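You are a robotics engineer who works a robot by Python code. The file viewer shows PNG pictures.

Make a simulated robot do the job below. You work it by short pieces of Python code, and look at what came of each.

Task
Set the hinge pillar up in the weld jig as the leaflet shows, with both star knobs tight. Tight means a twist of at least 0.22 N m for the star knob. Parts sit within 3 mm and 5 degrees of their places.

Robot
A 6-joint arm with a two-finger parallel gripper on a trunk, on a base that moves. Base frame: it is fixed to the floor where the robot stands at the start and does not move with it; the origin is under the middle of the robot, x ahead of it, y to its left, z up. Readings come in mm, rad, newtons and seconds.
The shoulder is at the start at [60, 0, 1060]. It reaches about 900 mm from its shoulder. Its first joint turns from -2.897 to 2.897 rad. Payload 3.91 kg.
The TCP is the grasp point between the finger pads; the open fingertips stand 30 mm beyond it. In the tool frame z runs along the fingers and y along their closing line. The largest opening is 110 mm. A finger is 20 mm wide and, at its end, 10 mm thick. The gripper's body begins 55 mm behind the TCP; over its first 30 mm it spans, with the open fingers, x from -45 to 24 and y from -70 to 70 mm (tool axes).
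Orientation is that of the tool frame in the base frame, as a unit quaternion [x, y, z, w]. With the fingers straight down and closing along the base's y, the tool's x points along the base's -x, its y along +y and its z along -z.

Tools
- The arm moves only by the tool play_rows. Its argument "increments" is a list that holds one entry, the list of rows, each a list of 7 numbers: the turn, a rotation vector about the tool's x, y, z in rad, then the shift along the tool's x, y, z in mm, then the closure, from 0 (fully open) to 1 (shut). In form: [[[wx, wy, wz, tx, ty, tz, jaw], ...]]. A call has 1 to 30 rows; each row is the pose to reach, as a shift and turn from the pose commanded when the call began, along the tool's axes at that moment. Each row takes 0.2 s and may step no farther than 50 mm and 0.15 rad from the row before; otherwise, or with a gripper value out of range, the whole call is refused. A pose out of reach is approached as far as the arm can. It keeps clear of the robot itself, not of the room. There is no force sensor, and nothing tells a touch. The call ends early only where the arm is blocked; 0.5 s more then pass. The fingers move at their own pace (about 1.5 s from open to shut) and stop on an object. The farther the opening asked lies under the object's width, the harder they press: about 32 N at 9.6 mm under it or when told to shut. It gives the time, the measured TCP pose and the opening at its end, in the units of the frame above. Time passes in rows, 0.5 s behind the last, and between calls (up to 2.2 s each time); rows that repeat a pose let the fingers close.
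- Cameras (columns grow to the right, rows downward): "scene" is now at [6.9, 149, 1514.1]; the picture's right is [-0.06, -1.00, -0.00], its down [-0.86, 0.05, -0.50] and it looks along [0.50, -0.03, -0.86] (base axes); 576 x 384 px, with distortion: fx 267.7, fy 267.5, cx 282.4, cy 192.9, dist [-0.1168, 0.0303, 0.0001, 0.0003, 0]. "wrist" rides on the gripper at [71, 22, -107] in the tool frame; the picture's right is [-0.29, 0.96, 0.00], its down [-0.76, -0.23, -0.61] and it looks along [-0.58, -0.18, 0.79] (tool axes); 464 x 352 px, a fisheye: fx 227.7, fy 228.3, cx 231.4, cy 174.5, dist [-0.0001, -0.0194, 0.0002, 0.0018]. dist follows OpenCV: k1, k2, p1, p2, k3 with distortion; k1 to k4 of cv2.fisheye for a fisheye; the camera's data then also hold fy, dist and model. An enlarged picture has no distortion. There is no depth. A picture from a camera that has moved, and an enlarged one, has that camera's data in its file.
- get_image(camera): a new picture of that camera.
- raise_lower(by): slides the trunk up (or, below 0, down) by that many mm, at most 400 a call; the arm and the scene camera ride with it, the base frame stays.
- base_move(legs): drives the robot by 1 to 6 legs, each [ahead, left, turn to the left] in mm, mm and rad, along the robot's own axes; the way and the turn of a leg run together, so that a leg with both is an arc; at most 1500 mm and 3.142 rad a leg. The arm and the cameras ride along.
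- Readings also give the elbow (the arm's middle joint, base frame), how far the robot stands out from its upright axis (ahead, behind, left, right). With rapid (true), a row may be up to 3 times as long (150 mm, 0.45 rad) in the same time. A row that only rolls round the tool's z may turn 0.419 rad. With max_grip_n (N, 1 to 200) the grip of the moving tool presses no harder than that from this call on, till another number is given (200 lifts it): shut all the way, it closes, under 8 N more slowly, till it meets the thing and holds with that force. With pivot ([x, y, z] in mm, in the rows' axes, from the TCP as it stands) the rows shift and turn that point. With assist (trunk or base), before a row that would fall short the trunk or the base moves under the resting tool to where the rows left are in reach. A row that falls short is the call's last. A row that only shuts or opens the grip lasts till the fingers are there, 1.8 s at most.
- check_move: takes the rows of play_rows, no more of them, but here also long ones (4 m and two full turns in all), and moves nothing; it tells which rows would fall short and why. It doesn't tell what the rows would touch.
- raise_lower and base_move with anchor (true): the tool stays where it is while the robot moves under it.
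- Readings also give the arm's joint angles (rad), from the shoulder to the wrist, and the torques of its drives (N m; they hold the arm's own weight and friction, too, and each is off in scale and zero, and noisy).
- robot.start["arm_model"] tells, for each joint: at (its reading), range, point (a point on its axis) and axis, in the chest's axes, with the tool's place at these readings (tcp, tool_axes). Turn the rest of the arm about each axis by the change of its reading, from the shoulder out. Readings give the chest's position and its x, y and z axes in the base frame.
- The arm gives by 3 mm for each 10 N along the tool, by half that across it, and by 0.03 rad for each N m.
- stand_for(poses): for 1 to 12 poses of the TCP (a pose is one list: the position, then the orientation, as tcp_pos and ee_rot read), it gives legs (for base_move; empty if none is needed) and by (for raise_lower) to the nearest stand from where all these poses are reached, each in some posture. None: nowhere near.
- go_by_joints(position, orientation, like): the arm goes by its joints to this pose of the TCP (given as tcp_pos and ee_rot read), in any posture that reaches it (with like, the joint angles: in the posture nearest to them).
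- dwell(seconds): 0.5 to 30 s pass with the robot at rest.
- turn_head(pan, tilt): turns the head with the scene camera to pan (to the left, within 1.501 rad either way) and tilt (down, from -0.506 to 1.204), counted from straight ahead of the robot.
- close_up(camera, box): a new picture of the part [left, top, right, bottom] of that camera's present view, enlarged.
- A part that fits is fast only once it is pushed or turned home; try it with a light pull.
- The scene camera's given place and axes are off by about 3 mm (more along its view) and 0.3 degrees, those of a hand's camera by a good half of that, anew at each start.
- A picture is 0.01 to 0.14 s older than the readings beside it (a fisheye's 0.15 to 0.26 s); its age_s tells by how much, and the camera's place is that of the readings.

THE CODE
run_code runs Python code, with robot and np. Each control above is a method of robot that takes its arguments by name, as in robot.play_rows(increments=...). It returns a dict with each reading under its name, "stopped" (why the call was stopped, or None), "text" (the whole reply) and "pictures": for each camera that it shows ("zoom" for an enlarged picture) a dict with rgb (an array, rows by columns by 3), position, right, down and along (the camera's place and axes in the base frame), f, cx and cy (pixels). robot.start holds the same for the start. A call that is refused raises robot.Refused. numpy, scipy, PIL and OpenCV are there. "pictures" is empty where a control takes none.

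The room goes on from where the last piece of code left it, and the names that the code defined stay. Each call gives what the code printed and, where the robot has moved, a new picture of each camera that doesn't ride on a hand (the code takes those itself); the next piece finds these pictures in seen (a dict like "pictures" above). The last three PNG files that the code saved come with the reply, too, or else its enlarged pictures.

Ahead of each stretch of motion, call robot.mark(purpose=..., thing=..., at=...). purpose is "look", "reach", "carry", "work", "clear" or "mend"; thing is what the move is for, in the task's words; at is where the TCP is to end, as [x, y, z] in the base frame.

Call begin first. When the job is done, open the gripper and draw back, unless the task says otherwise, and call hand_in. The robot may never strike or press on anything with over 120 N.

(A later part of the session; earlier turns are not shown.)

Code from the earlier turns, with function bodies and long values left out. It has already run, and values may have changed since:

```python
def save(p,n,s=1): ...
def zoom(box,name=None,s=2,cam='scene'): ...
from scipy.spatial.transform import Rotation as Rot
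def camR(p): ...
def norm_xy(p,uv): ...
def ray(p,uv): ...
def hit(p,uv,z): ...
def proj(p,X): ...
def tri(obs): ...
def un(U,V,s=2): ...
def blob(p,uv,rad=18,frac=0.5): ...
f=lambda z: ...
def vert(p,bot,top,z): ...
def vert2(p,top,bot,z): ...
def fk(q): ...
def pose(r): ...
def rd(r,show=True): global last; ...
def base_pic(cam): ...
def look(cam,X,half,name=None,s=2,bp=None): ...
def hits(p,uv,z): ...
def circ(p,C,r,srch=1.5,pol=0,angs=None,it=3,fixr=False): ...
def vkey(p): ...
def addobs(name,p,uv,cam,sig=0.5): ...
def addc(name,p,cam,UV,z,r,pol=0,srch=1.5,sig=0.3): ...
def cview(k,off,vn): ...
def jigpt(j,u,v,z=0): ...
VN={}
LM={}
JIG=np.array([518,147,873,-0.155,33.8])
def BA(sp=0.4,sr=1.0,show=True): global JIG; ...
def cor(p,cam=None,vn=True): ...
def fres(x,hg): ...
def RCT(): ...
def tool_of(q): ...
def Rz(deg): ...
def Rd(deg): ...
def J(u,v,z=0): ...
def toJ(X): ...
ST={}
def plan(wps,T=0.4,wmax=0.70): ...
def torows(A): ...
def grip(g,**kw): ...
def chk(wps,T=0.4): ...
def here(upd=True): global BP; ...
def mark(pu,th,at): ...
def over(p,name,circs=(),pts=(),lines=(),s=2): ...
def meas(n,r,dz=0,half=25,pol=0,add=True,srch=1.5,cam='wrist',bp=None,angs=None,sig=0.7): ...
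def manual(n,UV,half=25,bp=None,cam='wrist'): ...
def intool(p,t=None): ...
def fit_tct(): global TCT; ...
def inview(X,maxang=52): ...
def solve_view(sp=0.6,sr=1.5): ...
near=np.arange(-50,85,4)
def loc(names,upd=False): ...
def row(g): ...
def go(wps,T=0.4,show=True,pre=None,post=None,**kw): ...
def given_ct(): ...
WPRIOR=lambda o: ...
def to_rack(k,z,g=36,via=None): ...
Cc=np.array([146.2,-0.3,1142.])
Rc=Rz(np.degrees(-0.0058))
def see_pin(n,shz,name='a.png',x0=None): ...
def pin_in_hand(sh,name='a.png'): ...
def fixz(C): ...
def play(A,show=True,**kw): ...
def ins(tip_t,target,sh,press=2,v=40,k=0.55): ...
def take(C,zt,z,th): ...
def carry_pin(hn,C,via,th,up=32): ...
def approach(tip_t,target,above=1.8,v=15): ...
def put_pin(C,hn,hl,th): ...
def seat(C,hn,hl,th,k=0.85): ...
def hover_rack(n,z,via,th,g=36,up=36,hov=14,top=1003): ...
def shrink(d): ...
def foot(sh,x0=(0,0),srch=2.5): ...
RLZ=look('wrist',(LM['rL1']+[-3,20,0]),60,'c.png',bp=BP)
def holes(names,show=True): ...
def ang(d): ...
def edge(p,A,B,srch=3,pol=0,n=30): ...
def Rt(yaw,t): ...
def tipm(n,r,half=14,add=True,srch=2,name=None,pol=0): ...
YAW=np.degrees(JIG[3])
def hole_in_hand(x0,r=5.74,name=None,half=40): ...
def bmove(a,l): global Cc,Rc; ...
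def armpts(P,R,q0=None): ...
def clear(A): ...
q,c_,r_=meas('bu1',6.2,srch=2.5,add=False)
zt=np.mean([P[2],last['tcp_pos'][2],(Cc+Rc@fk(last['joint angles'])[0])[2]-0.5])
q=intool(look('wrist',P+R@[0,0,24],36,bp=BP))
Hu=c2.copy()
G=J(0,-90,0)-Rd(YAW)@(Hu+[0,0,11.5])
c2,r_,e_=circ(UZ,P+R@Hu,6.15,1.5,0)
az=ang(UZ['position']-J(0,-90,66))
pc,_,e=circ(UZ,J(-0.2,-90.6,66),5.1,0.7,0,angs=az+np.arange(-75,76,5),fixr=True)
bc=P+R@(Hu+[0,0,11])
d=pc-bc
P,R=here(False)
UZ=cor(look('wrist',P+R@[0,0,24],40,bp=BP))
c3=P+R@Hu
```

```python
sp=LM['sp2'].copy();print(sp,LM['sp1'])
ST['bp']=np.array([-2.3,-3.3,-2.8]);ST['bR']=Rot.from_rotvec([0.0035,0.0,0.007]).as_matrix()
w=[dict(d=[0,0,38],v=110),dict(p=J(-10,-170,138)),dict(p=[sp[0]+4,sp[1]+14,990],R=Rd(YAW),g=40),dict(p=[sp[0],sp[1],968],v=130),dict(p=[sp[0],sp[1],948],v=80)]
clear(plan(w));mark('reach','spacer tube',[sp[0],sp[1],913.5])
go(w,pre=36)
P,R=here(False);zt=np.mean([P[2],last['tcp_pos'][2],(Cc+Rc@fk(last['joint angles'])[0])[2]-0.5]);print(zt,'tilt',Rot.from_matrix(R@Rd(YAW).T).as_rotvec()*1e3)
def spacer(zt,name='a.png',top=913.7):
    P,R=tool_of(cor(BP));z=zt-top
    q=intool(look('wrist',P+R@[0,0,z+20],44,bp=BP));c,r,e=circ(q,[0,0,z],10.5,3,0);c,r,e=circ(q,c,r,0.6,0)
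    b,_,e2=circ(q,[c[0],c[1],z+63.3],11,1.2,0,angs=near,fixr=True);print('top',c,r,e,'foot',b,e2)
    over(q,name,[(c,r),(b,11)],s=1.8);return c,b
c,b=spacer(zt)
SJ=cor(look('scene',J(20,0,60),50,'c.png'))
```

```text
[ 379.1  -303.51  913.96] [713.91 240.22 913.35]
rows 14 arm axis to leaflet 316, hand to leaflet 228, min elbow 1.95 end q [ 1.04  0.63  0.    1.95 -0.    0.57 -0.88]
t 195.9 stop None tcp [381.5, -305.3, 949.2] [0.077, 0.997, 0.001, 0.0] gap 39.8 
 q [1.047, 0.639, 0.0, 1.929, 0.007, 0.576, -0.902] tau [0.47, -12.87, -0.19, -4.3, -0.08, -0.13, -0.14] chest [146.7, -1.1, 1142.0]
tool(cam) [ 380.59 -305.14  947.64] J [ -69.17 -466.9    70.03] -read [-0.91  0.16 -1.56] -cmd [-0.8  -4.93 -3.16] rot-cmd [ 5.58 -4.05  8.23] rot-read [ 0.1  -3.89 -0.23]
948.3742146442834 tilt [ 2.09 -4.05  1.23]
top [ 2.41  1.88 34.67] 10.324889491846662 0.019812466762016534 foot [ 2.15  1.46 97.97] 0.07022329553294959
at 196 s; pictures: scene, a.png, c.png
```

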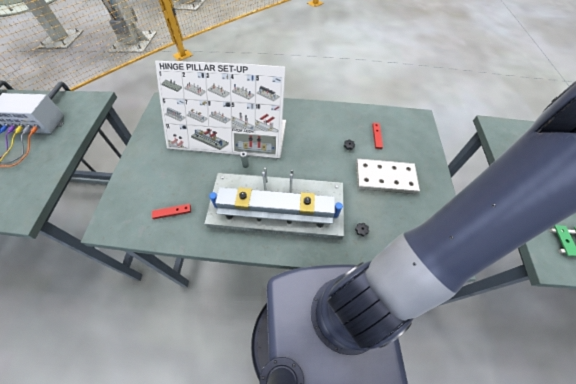

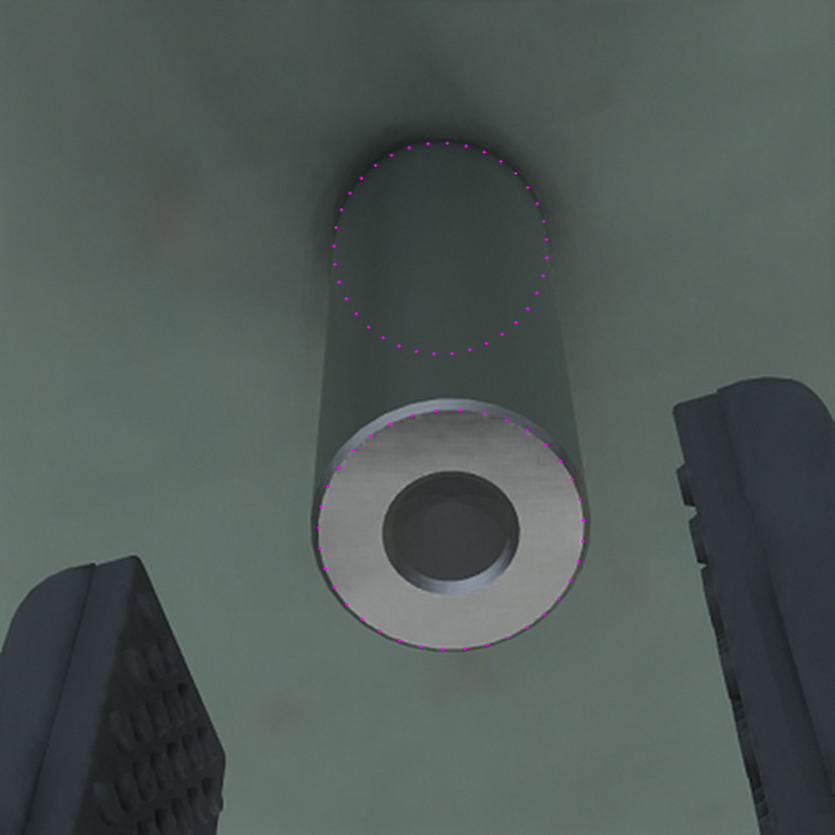

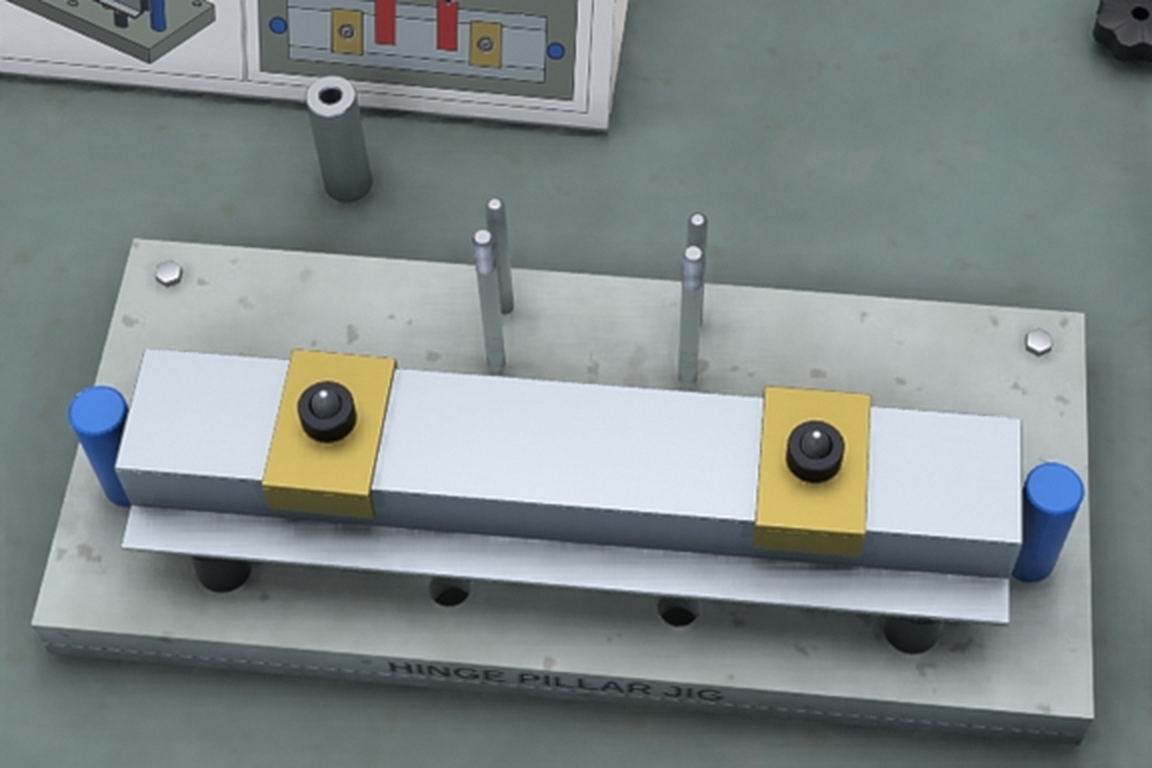

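```python
d=R@np.array([c[0],c[1],0])
go([dict(d=[d[0]*.9,d[1]*.9,-12],v=50),dict(d=[0,0,913.7-zt+12],v=60)],T=0.3)
P,R=here(False);zt=np.mean([P[2],last['tcp_pos'][2],(Cc+Rc@fk(last['joint angles'])[0])[2]-0.5]);print(zt)
c,b=spacer(zt)
if abs(c[1])>1.0 or abs(c[0])>2.5:
    d=R@np.array([c[0],c[1],0]);go([dict(d=[d[0]*.8,d[1]*.8,0],v=15)],T=0.2,post=0)
else: grip(0)
P,R=here(False);print('tilt',Rot.from_matrix(R@Rd(YAW).T).as_rotvec()*1e3)
c,b=spacer(zt,'b.png')
```

```text
t 197.1 stop None tcp [378.4, -303.8, 913.0] [0.077, 0.997, 0.001, 0.0] gap 39.8 
 q [1.051, 0.737, 0.0, 1.936, 0.009, 0.471, -0.908] tau [1.15, -13.55, -0.09, -4.03, -0.11, -0.12, -0.25] chest [146.8, -1.2, 1142.0]
tool(cam) [ 377.33 -303.55  913.3 ] J [ -72.65 -465.84   35.69] -read [-1.07  0.25  0.3 ] -cmd [-2.19 -5.34 -2.82] rot-cmd [ 7.25 -2.9   6.87] rot-read [ 1.77 -2.73 -1.59]
913.1311578941722
top [ 0.16  0.16 -0.57] 10.310962484219836 0.05519260398697856 foot [-0.38 -0.38 62.73] 0.08596581666017133
t 197.9 stop None tcp [376.4, -302.0, 913.7] [0.077, 0.997, 0.001, 0.0] gap 21.3 
 q [1.051, 0.737, 0.0, 1.939, 0.007, 0.468, -0.909] tau [0.91, -13.96, -0.12, -3.62, -0.14, -0.06, -0.17] chest [146.7, -1.1, 1142.0]
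tool(cam) [ 378.29 -302.83  913.34] J [ -71.8  -464.98   35.73] -read [ 1.89 -0.83 -0.36] -cmd [-1.22 -4.63 -2.79] rot-cmd [ 5.86 -2.76  9.34] rot-read [ 0.38 -2.61  0.87]
tilt [ 2.37 -2.76  2.33]
top [-1.82 -0.03 -0.57] 10.465285881109867 0.04159249362782713 foot [-1.62 -0.16 62.73] 0.07154486061231502
at 198 s; pictures: scene, a.png, b.png
```

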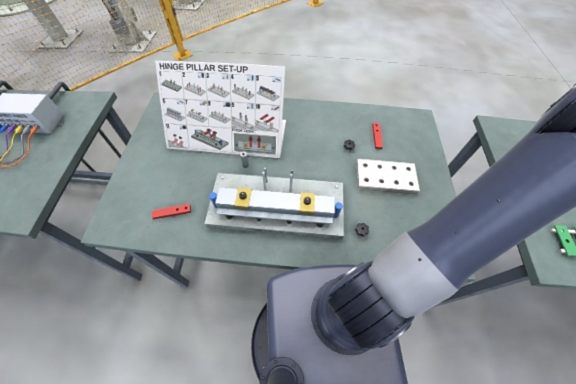

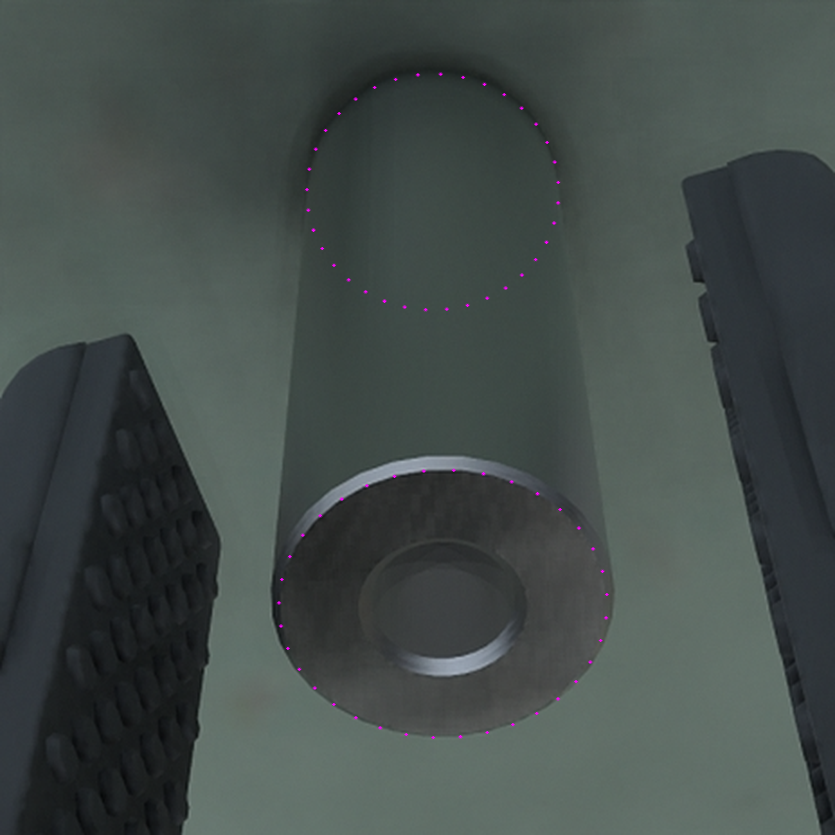

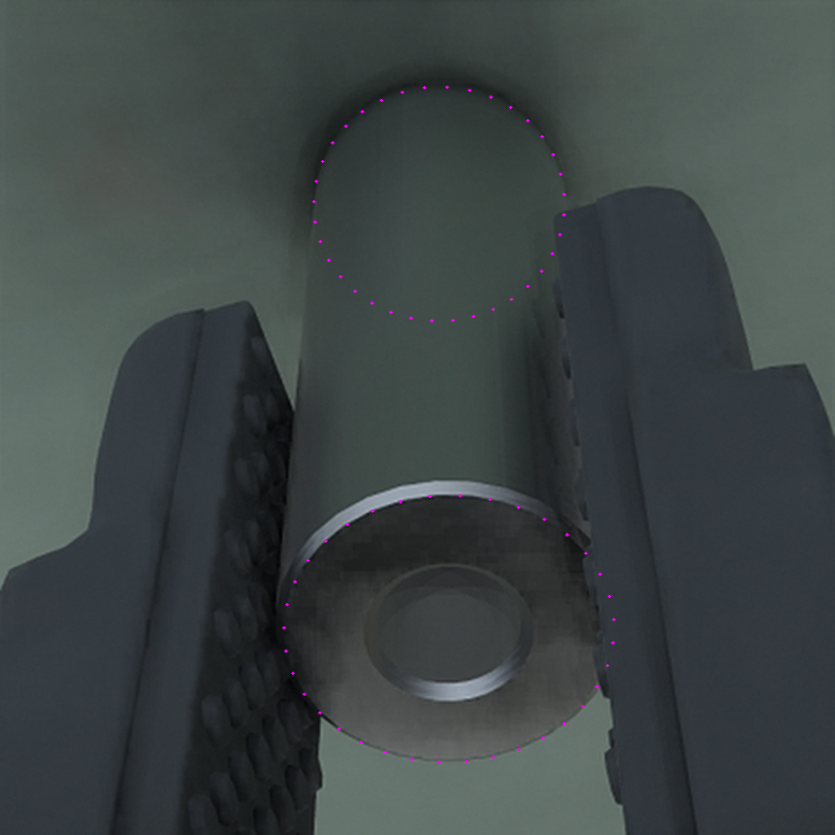

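```python
Ft=np.array([-1.7,0,63.6]);G=J(70,-40,0)-Rd(YAW)@Ft
ST['bp']=np.array([-2.5,-3.5,-2.6]);ST['bR']=Rot.from_rotvec([0.0035,-0.001,0.0075]).as_matrix()
mark('carry','spacer tube',G)
go([dict(d=[0,0,25],v=90),dict(p=J(-30,-350,175),R=Rd(YAW)),dict(p=G+Rz(YAW)@[-4,-12,122]),dict(p=G+[0,0,110],v=80),dict(p=G+[0,0,96],v=45)])
P,R=here(False);print('tilt',Rot.from_matrix(R@Rd(YAW).T).as_rotvec()*1e3)
save(BP,'b.png',2)
UZ=cor(look('wrist',J(70,-40,55),40,bp=BP))
over(UZ,'a.png',[(J(70,-40,0),4),(J(70,-40,76),4),(P+R@(Ft-[0,0,.7]),11),(J(98,-40,0),4)])
```

```text
t 202.4 stop None tcp [581.9, 94.8, 1039.3] [0.078, 0.997, 0.0, 0.0] gap 21.3 
 q [-0.257, 0.483, 0.0, 1.765, 0.0, 0.894, 0.405] tau [1.09, -13.19, -0.05, -6.91, -0.01, -0.01, -0.21] chest [147.7, 0.8, 1142.2]
tool(cam) [ 580.43   95.13 1038.65] J [ 66.17 -40.48 161.04] -read [-1.47  0.33 -0.65] -cmd [-4.68 -3.65 -1.16] rot-cmd [ 3.88  0.01 10.96] rot-read [0.37 1.   4.  ]
tilt [0.37 1.   3.46]
at 202 s; pictures: scene, b.png, a.png
```

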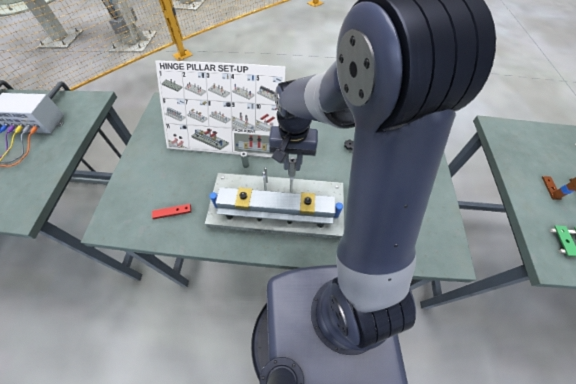

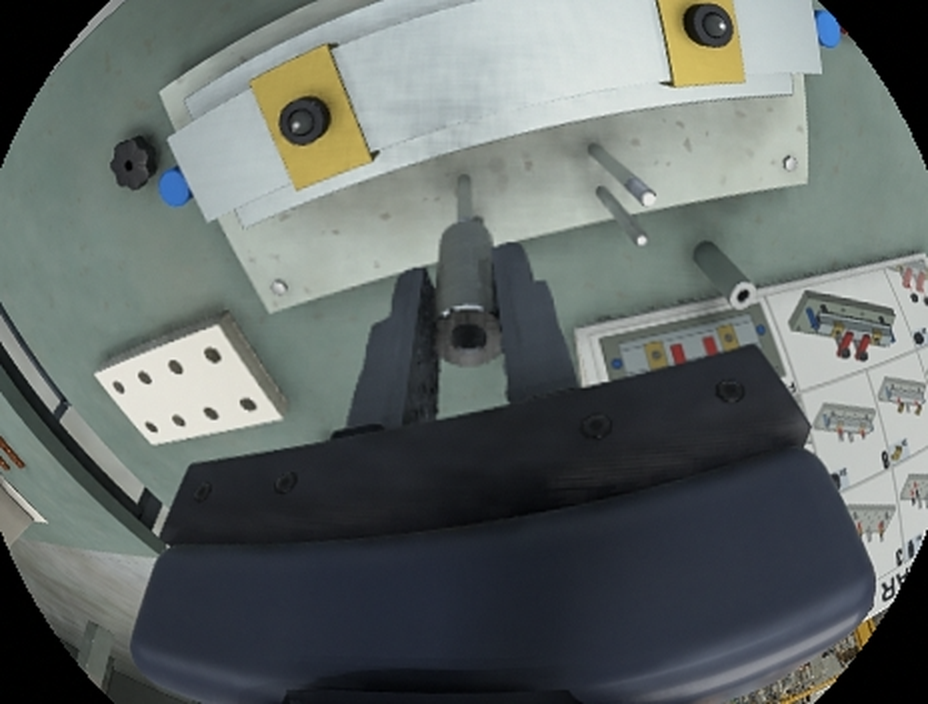

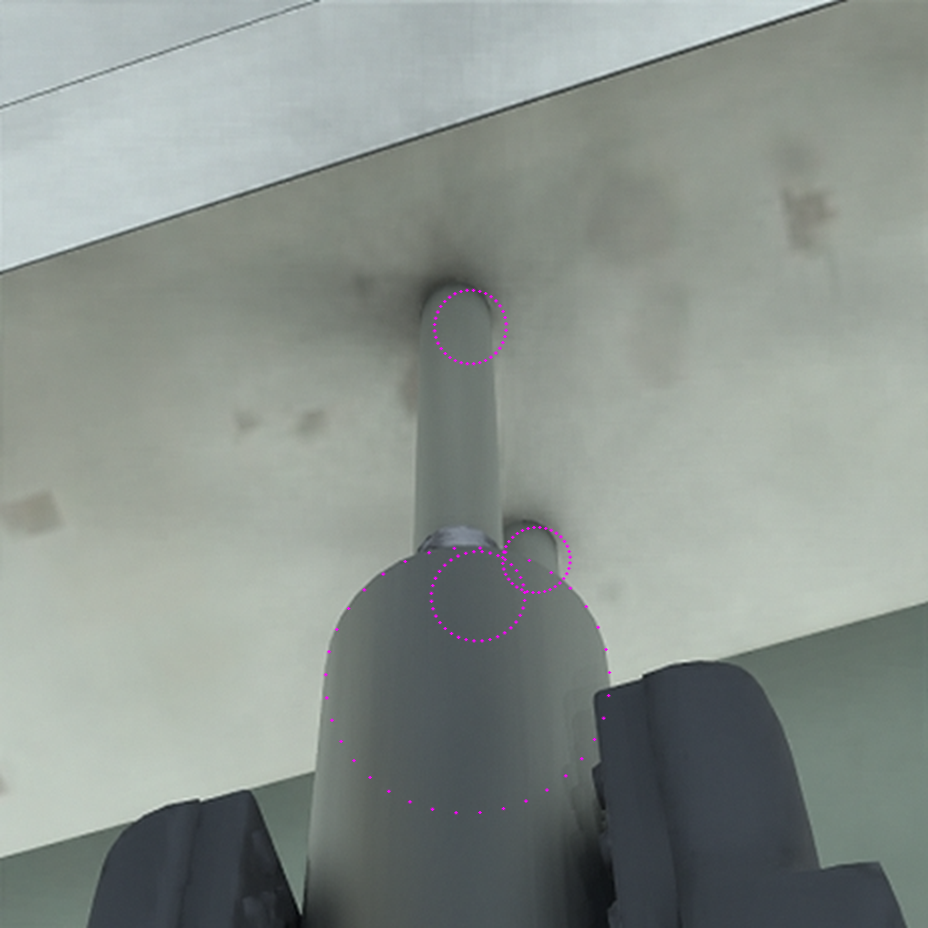

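```python
def tipm(n,r,half=12,add=True,srch=3,name=None,pol=-1):
    p=look('wrist',LM[n],half,bp=BP);q=cor(p,vn=False);best=None
    for dx,dy in ((0,0),(1.5,0),(-1.5,0),(0,1.5),(0,-1.5),(1.5,1.5),(-1.5,-1.5),(1.5,-1.5),(-1.5,1.5)):
        C,rr,e=circ(q,LM[n]+[dx,dy,0],r,1.2,pol);sc=e+0.3*abs(rr-r)
        if best is None or sc<best[0]:best=(sc,C,rr,e)
    _,C,rr,e=best;print(n,C-LM[n],'r %.2f e %.2f'%(rr,e))
    if name:over(q,name,[(C,rr)],s=1.2)
    if add and e<0.08:addobs(n,p,proj(q,C)[0],'wrist',1.5)
    return C,rr,e
tipm('studL',3,name='a.png');tipm('pinL',2.3,name='b.png');tipm('kn1',4.36,pol=1);tipm('sp1',10.35,half=18,pol=-1,name='c.png')
for n,v in (('R',-40),('L',40)):
    for nn,u in (('stud',70),('pin',97.5)):
        q=cor(look('wrist',J(u,v,0),10,bp=BP),vn=False);az=ang(q['position']-J(u,v,0))
        C,_,e=circ(q,J(u-1,v-1.3,0),4,1.2,-1,angs=az+np.arange(-70,71,5),fixr=True);print(nn,n,'base',toJ(C),e)
```

```text
studL [-0.64 -0.6   0.  ] r 2.99 e 0.01
pinL [-0.96 -0.87  0.  ] r 2.11 e 0.03
kn1 [-1.38 -1.86  0.  ] r 4.38 e 0.01
sp1 [-1.04 -0.11  0.  ] r 10.40 e 0.03
stud R base [ 69.17 -41.35   0.  ] 0.06472963922293307
pin R base [ 97.37 -41.28   0.  ] 0.08294284631500126
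stud L base [68.91 39.4   0.  ] 0.057757730853635
pin L base [97.16 39.43  0.  ] 0.08741009629858709
at 202 s; pictures: a.png, b.png, c.png
```

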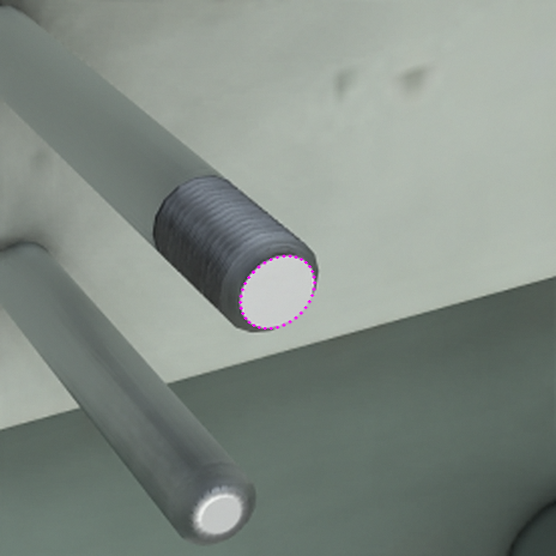

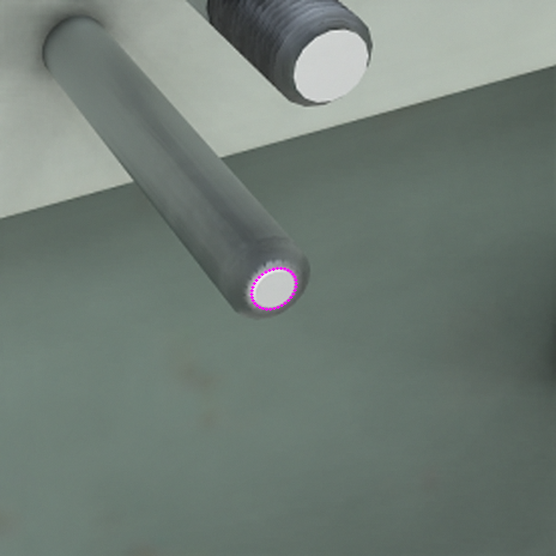

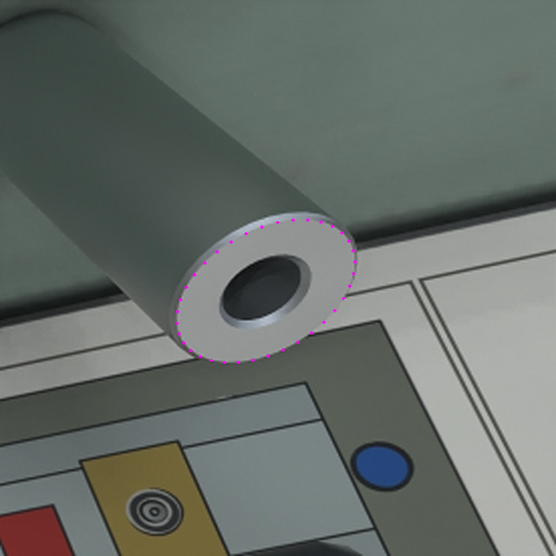

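```python
s=BA(sp=0.9,sr=1.2,show=False);print(VN[vkey(BP)],[toJ(LM[n]) for n in('studL','studR','pinL','pinR')])
def bases(which=(('R',-40),('L',40))):
    o={}
    for n,v in which:
        for nn,u in (('stud',70),('pin',98)):
            q=cor(look('wrist',J(u,v,0),10,bp=BP));az=ang(q['position']-J(u,v,0))
            C,_,e=circ(q,J(u,v,0),4,1.2,-1,angs=az+np.arange(-70,71,5),fixr=True);print(nn,n,'base',toJ(C),'%.2f'%e);o[nn+n]=C
    return o
B_=bases()
P,R=tool_of(cor(BP));print(toJ(P),'tilt',Rot.from_matrix(R@Rd(YAW).T).as_rotvec()*1e3)
q=intool(look('wrist',P+R@[0,0,45],36,bp=BP))
f_,_,e=circ(q,[-1.6,0,62.9],11,1.2,0,angs=near,fixr=True);t_,r_,e2=circ(q,[-1.8,0,-0.3],10.35,0.6,0,angs=near,fixr=True);print(f_,e,t_,e2)
print('foot J',toJ(P+R@f_),'top J',toJ(P+R@t_))
```

```text
[ 0.97  0.69 -0.69  0.46 -0.57 -0.53] [array([69.85, 40.07, 91.19]), array([ 70.  , -39.78,  91.94]), array([97.35, 39.76, 75.08]), array([ 97.45, -39.92,  75.04])]
stud R base [ 70.01 -40.35   0.  ] 0.05
pin R base [ 98.11 -40.3    0.  ] 0.10
stud L base [69.83 40.24  0.  ] 0.05
pin L base [98.01 40.28  0.  ] 0.10
[ 67.13 -39.58 160.36] tilt [0.83 0.43 2.93]
[-1.56  0.03 62.9 ] 0.016594390690994665 [-2.01 -0.04 -0.3 ] 0.02879856268832981
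foot J [ 68.66 -39.5   97.46] top J [ 69.14 -39.62 160.65]
at 202 s; pictures: 570_zoom.png, 571_zoom.png, 572_zoom.png
```

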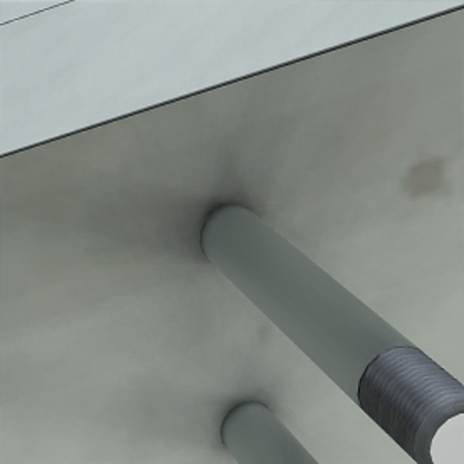

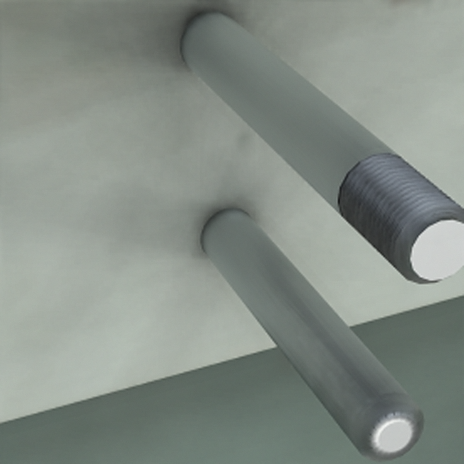

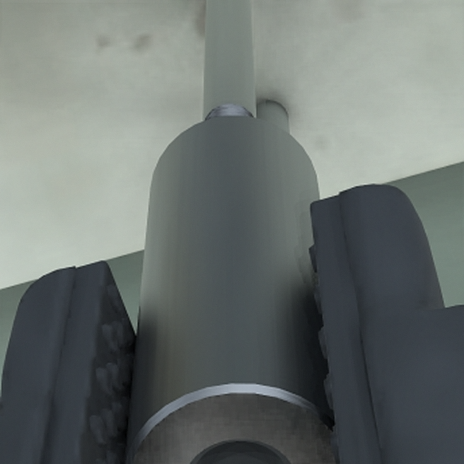

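```python
def zt_now(P): return np.mean([P[2],last['tcp_pos'][2],(Cc+Rc@fk(last['joint angles'])[0])[2]-0.5])
def thread_spacer(d,ztop):
    z0=zt_now(P);mark('carry','spacer tube',P+[d[0],d[1],-(ztop)])
    go([dict(d=[d[0]*.9,d[1]*.9,-3],v=12),dict(d=[0,0,-9],v=18)],T=0.3)
    P1,R1=here(False);z1=zt_now(P1);print('went down',z0-z1);assert z0-z1>9.8
    go([dict(d=[0,0,-(z1-JIG[2]-63.6)-1.5],v=55)],T=0.4)
    P1,R1=here(False);print('foot z',zt_now(P1)-JIG[2]-63.6)
    return P1,R1
d=Rz(YAW)@np.array([1.25,-0.65,0])
P,R=thread_spacer(d,97)
UZ=cor(look('wrist',J(70,-40,50),60,bp=BP))
over(UZ,'a.png',[(J(70,-40,0.7),11),(J(70,-40,63.5),10.35),(J(70,-40,91.5),3)])
```

```text
t 204.0 stop None tcp [582.6, 94.7, 1025.5] [0.078, 0.997, 0.001, -0.001] gap 21.3 
 q [-0.253, 0.513, 0.0, 1.772, 0.002, 0.857, 0.4] tau [0.9, -13.0, 0.16, -6.36, -0.39, -0.01, -0.16] chest [147.7, 0.9, 1142.2]
tool(cam) [ 581.34   94.13 1026.11] J [ 67.54 -41.27 148.49] -read [-1.26 -0.57  0.61] -cmd [-4.78 -3.9  -1.7 ] rot-cmd [ 3.86 -1.05  9.02] rot-read [-1.79 -1.89  2.06]
went down 12.972655940709046
t 206.3 stop None tcp [582.9, 94.9, 940.7] [0.078, 0.997, 0.0, 0.0] gap 21.3 
 q [-0.255, 0.714, 0.0, 1.805, 0.0, 0.623, 0.405] tau [0.41, -15.11, -0.02, -4.49, -0.15, -0.01, -0.18] chest [147.8, 0.8, 1142.3]
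tool(cam) [583.05  96.06 940.54] J [ 68.93 -39.1   62.92] -read [ 0.15  1.16 -0.16] -cmd [-3.08 -1.97 -1.18] rot-cmd [ 3.58 -1.28  8.45] rot-read [ 0.08 -0.28  1.49]
foot z -0.4776012383762023
at 206 s; pictures: scene, a.png
```

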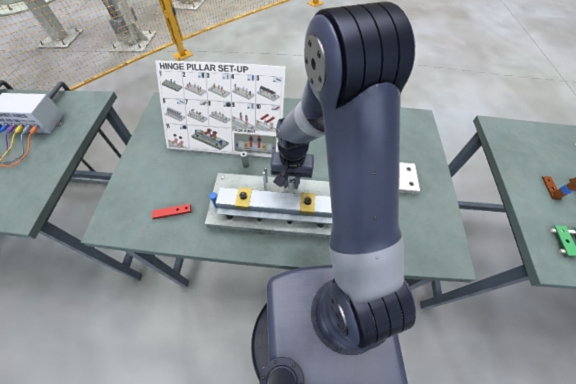

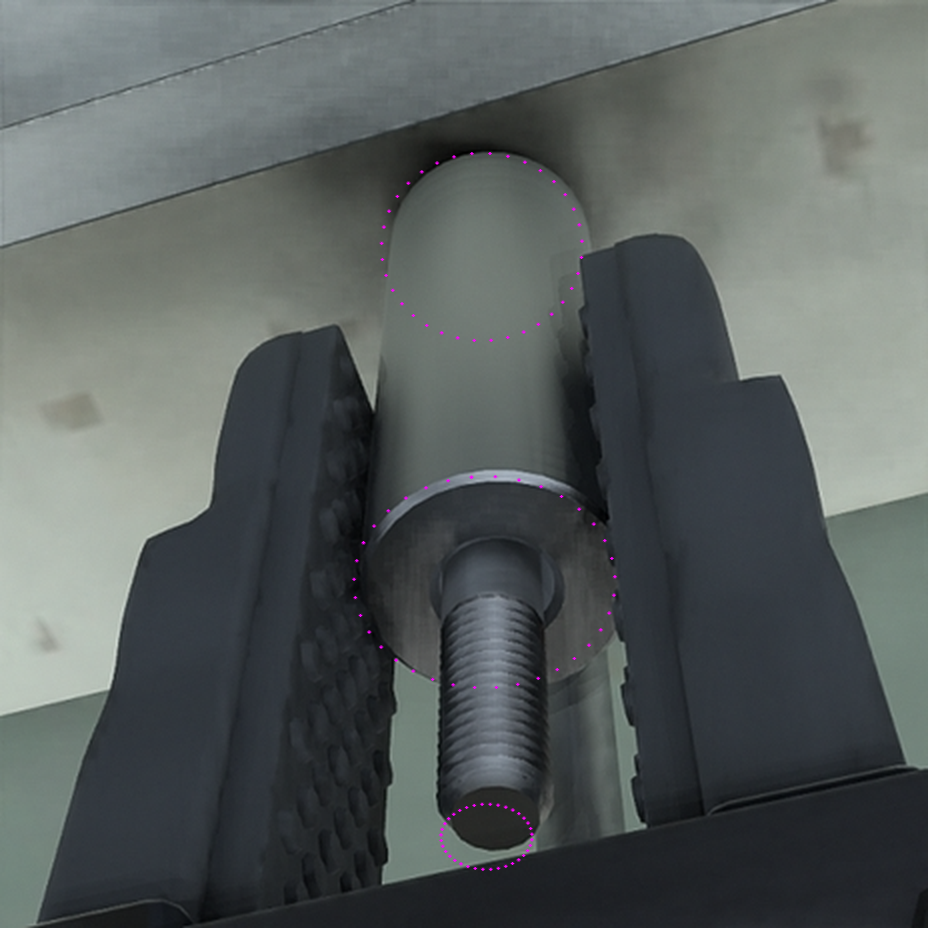

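```python
sp=LM['sp1'].copy();print(sp)
ST['bp']=np.array([-3.6,-2.3,-2.2]);ST['bR']=Rot.from_rotvec([0.0036,-0.001,0.0085]).as_matrix()
w=[dict(d=[0,0,76],v=130),dict(p=J(150,75,136)),dict(p=[sp[0],sp[1],975],R=Rd(YAW),g=40,v=170),dict(p=[sp[0],sp[1],948],v=80)]
clear(plan(w));mark('reach','spacer tube',[sp[0],sp[1],913.5])
go(w,pre=38)
P,R=here(False);zt=zt_now(P);print(zt,'tilt',Rot.from_matrix(R@Rd(YAW).T).as_rotvec()*1e3)
c,b=spacer(zt)
```

```text
[713.43 240.43 913.35]
rows 13 arm axis to leaflet 136, hand to leaflet 61, min elbow 1.10 end q [-0.45  1.02  0.    1.11 -0.    1.02  0.61]
t 209.7 stop None tcp [712.4, 240.3, 948.8] [0.079, 0.997, -0.001, -0.003] gap 39.4 
 q [-0.45, 1.011, 0.0, 1.124, 0.0, 1.011, 0.6] tau [0.49, -20.93, -0.12, -6.95, -0.09, -0.13, -0.14] chest [148.2, 1.3, 1142.2]
tool(cam) [712.9  241.17 949.37] J [174.67 124.41  71.75] -read [0.5  0.87 0.57] -cmd [-4.13 -1.56 -0.83] rot-cmd [1.17 2.44 7.73] rot-read [-0.91 -2.7   1.77]
949.518387271517 tilt [-2.44  3.43 -0.77]
top [-0.57  0.05 35.82] 10.765619156530931 0.057482226012968596 foot [-1.5   0.27 99.12] 0.0926267845302684
at 210 s; pictures: scene, a.png
```

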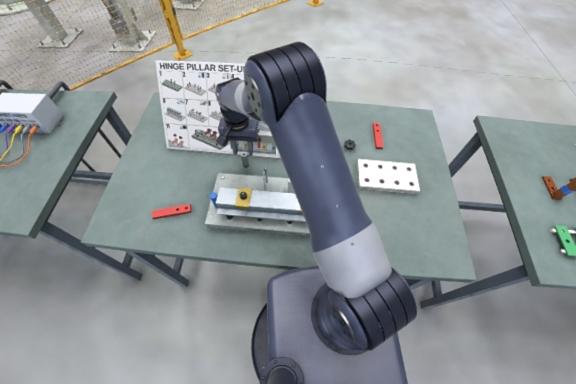

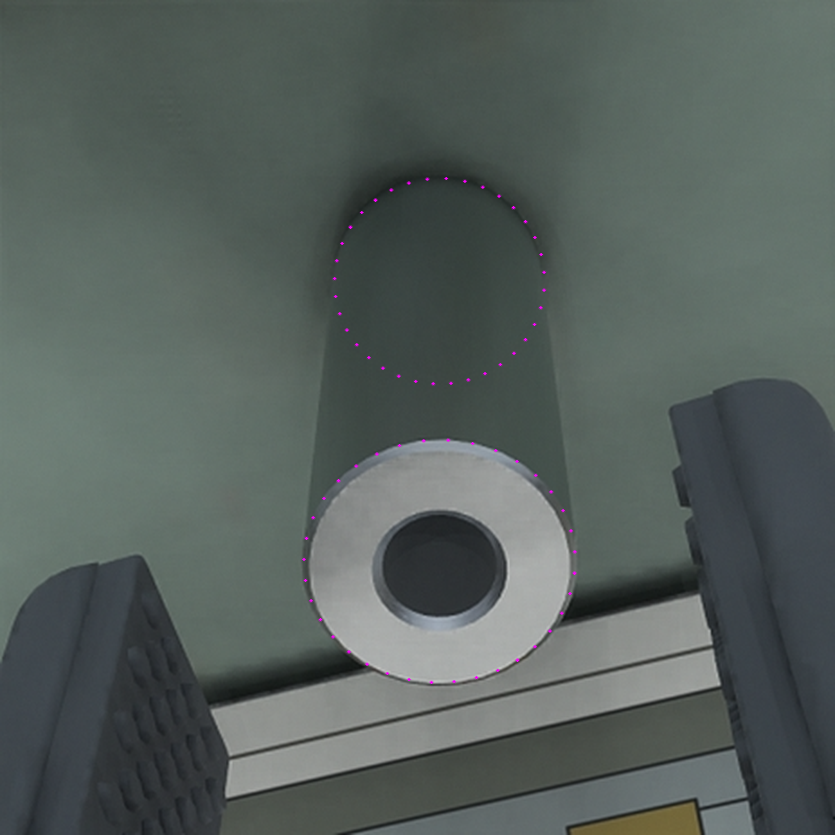

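```python
go([dict(d=[0.8,0,913.7-zt],v=60)],T=0.3)
P,R=here(False);zt=zt_now(P);c,b=spacer(zt)
if abs(c[1])>1.3 or abs(c[0])>3:
    d=R@np.array([c[0],c[1],0]);go([dict(d=[d[0]*.8,d[1]*.8,0],v=15)],T=0.2,post=0)
else: grip(0)
assert 19<last['finger_gap']<23
P,R=here(False);c,b=spacer(zt,'b.png')
Ft=np.array([b[0],0,zt-849.9]);G=J(70,40,0)-Rd(YAW)@Ft
ST['bp']=np.array([-4.2,-2.3,-1.5]);ST['bR']=Rot.from_rotvec([0.003,0.0,0.0085]).as_matrix()
mark('carry','spacer tube',G)
go([dict(d=[0,0,30],v=90),dict(p=J(160,112,170),R=Rd(YAW)),dict(p=G+Rz(YAW)@[8,6,118]),dict(p=G+[0,0,110],v=80),dict(p=G+[0,0,96],v=45)])
P,R=here(False);print('tilt',Rot.from_matrix(R@Rd(YAW).T).as_rotvec()*1e3)
tipm('studR',3);tipm('pinR',2.1);tipm('kn1',4.36,pol=1);solve_view()
B_=bases((('L',40),))
P,R=tool_of(cor(BP));print(toJ(P))
q=intool(look('wrist',P+R@[0,0,45],36,bp=BP))
f_,_,e=circ(q,Ft-[0,0,.7],11,1.5,0,angs=near,fixr=True);t_,r_,e2=circ(q,[c[0],0,Ft[2]-63.9],10.35,0.6,0,angs=near,fixr=True);print(f_,e,t_,e2)
print('foot J',toJ(P+R@f_),'top J',toJ(P+R@t_))
UZ=cor(look('wrist',J(70,40,55),40,bp=BP))
over(UZ,'a.png',[(J(70,40,0),4),(J(70,40,70),4),(P+R@f_,11),(J(98,40,0),4)])
```

```text
t 211.1 stop None tcp [713.6, 240.5, 913.1] [0.079, 0.997, -0.002, -0.002] gap 39.4 
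 q [-0.449, 1.08, 0.0, 1.114, 0.0, 0.951, 0.599] tau [0.53, -20.7, -0.06, -6.63, -0.09, -0.14, -0.13] chest [148.2, 1.3, 1142.2]
tool(cam) [716.31 240.26 913.12] J [178.19 124.04  35.5 ] -read [ 2.71 -0.24  0.02] -cmd [-1.52 -2.47 -1.27] rot-cmd [1.82 1.45 8.01] rot-read [ 1.88 -1.85  2.05]
top [ 1.07 -0.55 -0.21] 10.445093315018164 0.055045937033535 foot [ 0.69 -0.41 63.09] 0.05685537734476398
t 211.9 stop None tcp [713.4, 240.7, 912.9] [0.079, 0.997, -0.001, -0.003] gap 21.4 
 q [-0.449, 1.08, 0.0, 1.114, 0.0, 0.953, 0.6] tau [1.1, -21.29, 0.04, -6.78, -0.08, -0.06, -0.24] chest [148.2, 1.3, 1142.2]
tool(cam) [716.19 240.39 912.96] J [178.04 124.15  35.34] -read [ 2.79 -0.31  0.06] -cmd [-1.64 -2.35 -1.42] rot-cmd [1.14 2.62 7.99] rot-read [-0.95 -2.53  2.03]
top [ 0.8  -0.03 -0.21] 10.461123098515907 0.06313716071145414 foot [ 0.47  0.02 63.09] 0.07049530217498923
t 214.4 stop None tcp [598.2, 173.3, 1039.3] [0.078, 0.997, -0.002, -0.001] gap 21.4 
 q [-0.422, 0.572, 0.0, 1.621, 0.0, 0.949, 0.572] tau [1.01, -14.81, -0.22, -7.38, -0.01, -0.1, -0.25] chest [147.8, 1.0, 1142.2]
tool(cam) [ 597.33  172.12 1038.6 ] J [ 71.22  38.26 160.98] -read [-0.87 -1.18 -0.7 ] -cmd [-3.72 -4.13 -0.11] rot-cmd [1.17 1.2  7.55] rot-read [ 2.   -1.12 -0.41]
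tilt [-1.83  1.19 -0.95]
studR [-0.04 -0.62  0.  ] r 2.93 e 0.03
pinR [ 0.34 -0.34  0.  ] r 2.09 e 0.03
kn1 [0.42 0.58 0.  ] r 4.36 e 0.01
view [ 0.05  0.65  0.05 -1.18  1.29  0.17] rms 0.88 3
stud L base [70.32 39.57  0.  ] 0.05
pin L base [98.51 39.6   0.  ] 0.13
[ 71.06  38.77 160.98]
[ 0.86  0.13 62.89] 0.022478651527101157 [ 0.99  0.02 -0.31] 0.013358779968348777
foot J [70.08 38.69 98.09] top J [ 70.07  38.79 161.29]
at 214 s; pictures: scene, b.png, a.png
```

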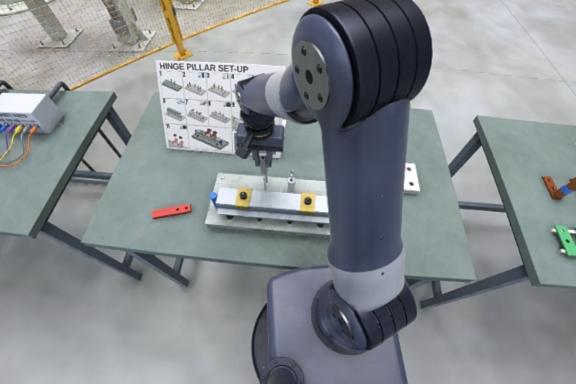

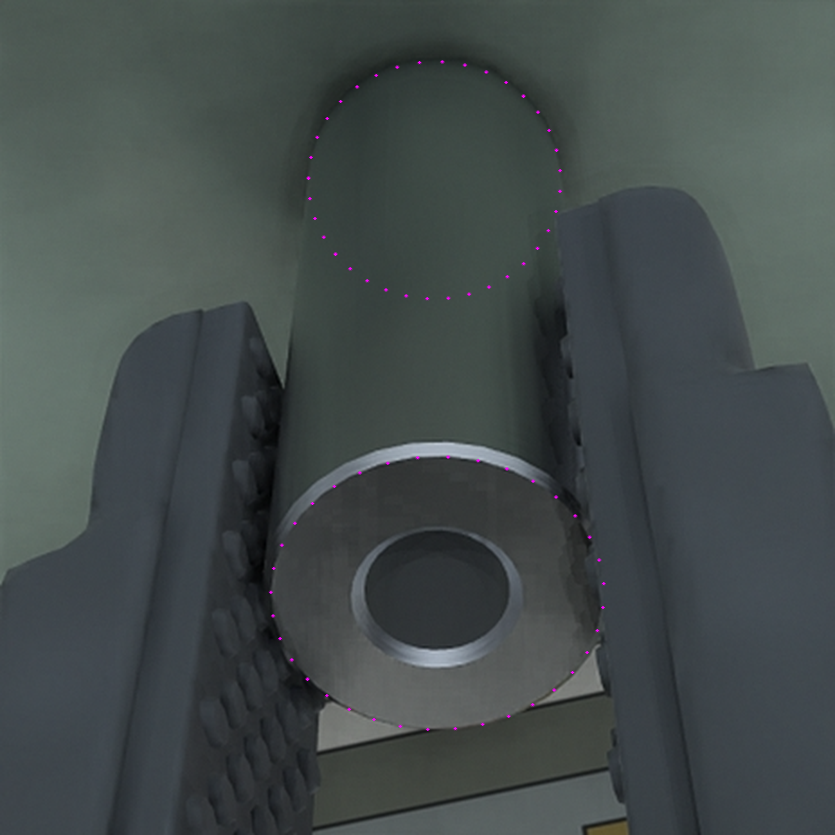

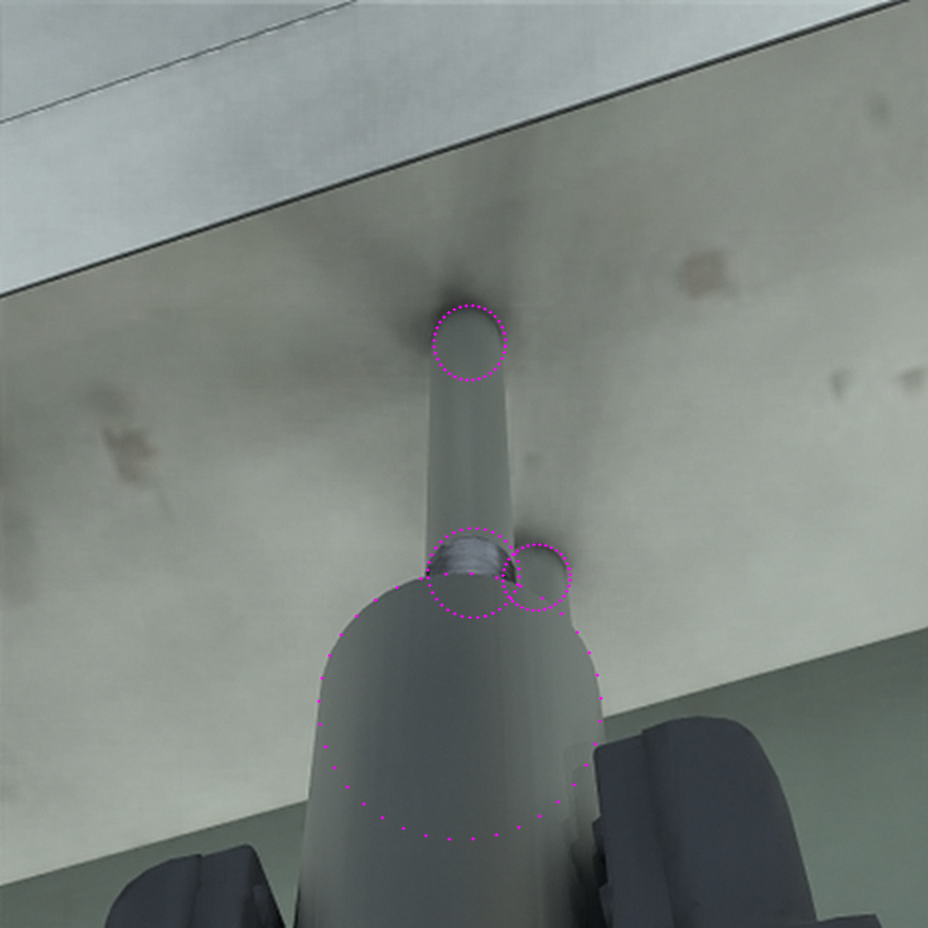

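```python
d=Rz(YAW)@np.array([0.05,1.0,0])
P,R=thread_spacer(d,98)
UZ=cor(look('wrist',J(70,40,50),60,bp=BP))
over(UZ,'a.png',[(J(70,40,0.7),11),(J(70,40,63.5),10.35),(J(70,40,91.5),3)])
tipm('studR',3,add=False,name='b.png');tipm('pinR',2.1,add=False)
RZ_=cor(look('wrist',J(70,-40,65),40,'c.png',bp=BP))
print([toJ(LM[n]) for n in ('rL1','rL2','rR1','rR2')])
qq=cor(RLZ);print([toJ(hit(qq,un(*u),861.5)) for u in ((80,800),(537,513),(527,620),(104,868))])
```

```text
t 215.8 stop None tcp [597.5, 173.3, 1026.4] [0.078, 0.997, -0.001, -0.001] gap 21.4 
 q [-0.424, 0.597, 0.0, 1.632, 0.0, 0.916, 0.576] tau [0.35, -15.26, -0.12, -7.09, -0.2, -0.15, -0.16] chest [147.8, 1.0, 1142.2]
tool(cam) [ 597.59  173.04 1025.46] J [ 71.34  39.21 147.84] -read [ 0.09 -0.26 -0.94] -cmd [-3.64 -4.1  -1.25] rot-cmd [-0.38 -0.4  10.26] rot-read [-1.54 -2.56  2.3 ]
went down 13.162020318537998
t 218.0 stop None tcp [597.5, 172.6, 941.4] [0.078, 0.997, -0.002, -0.001] gap 21.4 
 q [-0.426, 0.777, 0.0, 1.662, -0.002, 0.705, 0.578] tau [-0.41, -13.46, -0.28, -5.0, 0.27, -0.35, -0.13] chest [147.6, 0.8, 1142.4]
tool(cam) [597.39 174.12 942.17] J [70.97 40.24 64.55] -read [-0.11  1.52  0.77] -cmd [-3.85 -3.02  1.47] rot-cmd [ 0.09  0.71 10.67] rot-read [ 0.93 -1.6   2.71]
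foot z 0.45605731181014875
studR [ 0.57 -0.18  0.  ] r 3.11 e 0.05
pinR [-1.09 -0.99  0.  ] r 2.23 e 0.15
[array([-20.65, 309.04, -16.12]), array([-12.23, 282.41, -16.14]), array([ 377.52, -345.94,  -15.87]), array([ 405.67, -346.2 ,  -15.98])]
[array([-22.47, 267.26, -16.12]), array([-56.96, 383.17, -16.12]), array([-32.94, 390.97, -16.12]), array([  3.15, 275.22, -16.12])]
at 218 s; pictures: scene, a.png, b.png, c.png
```

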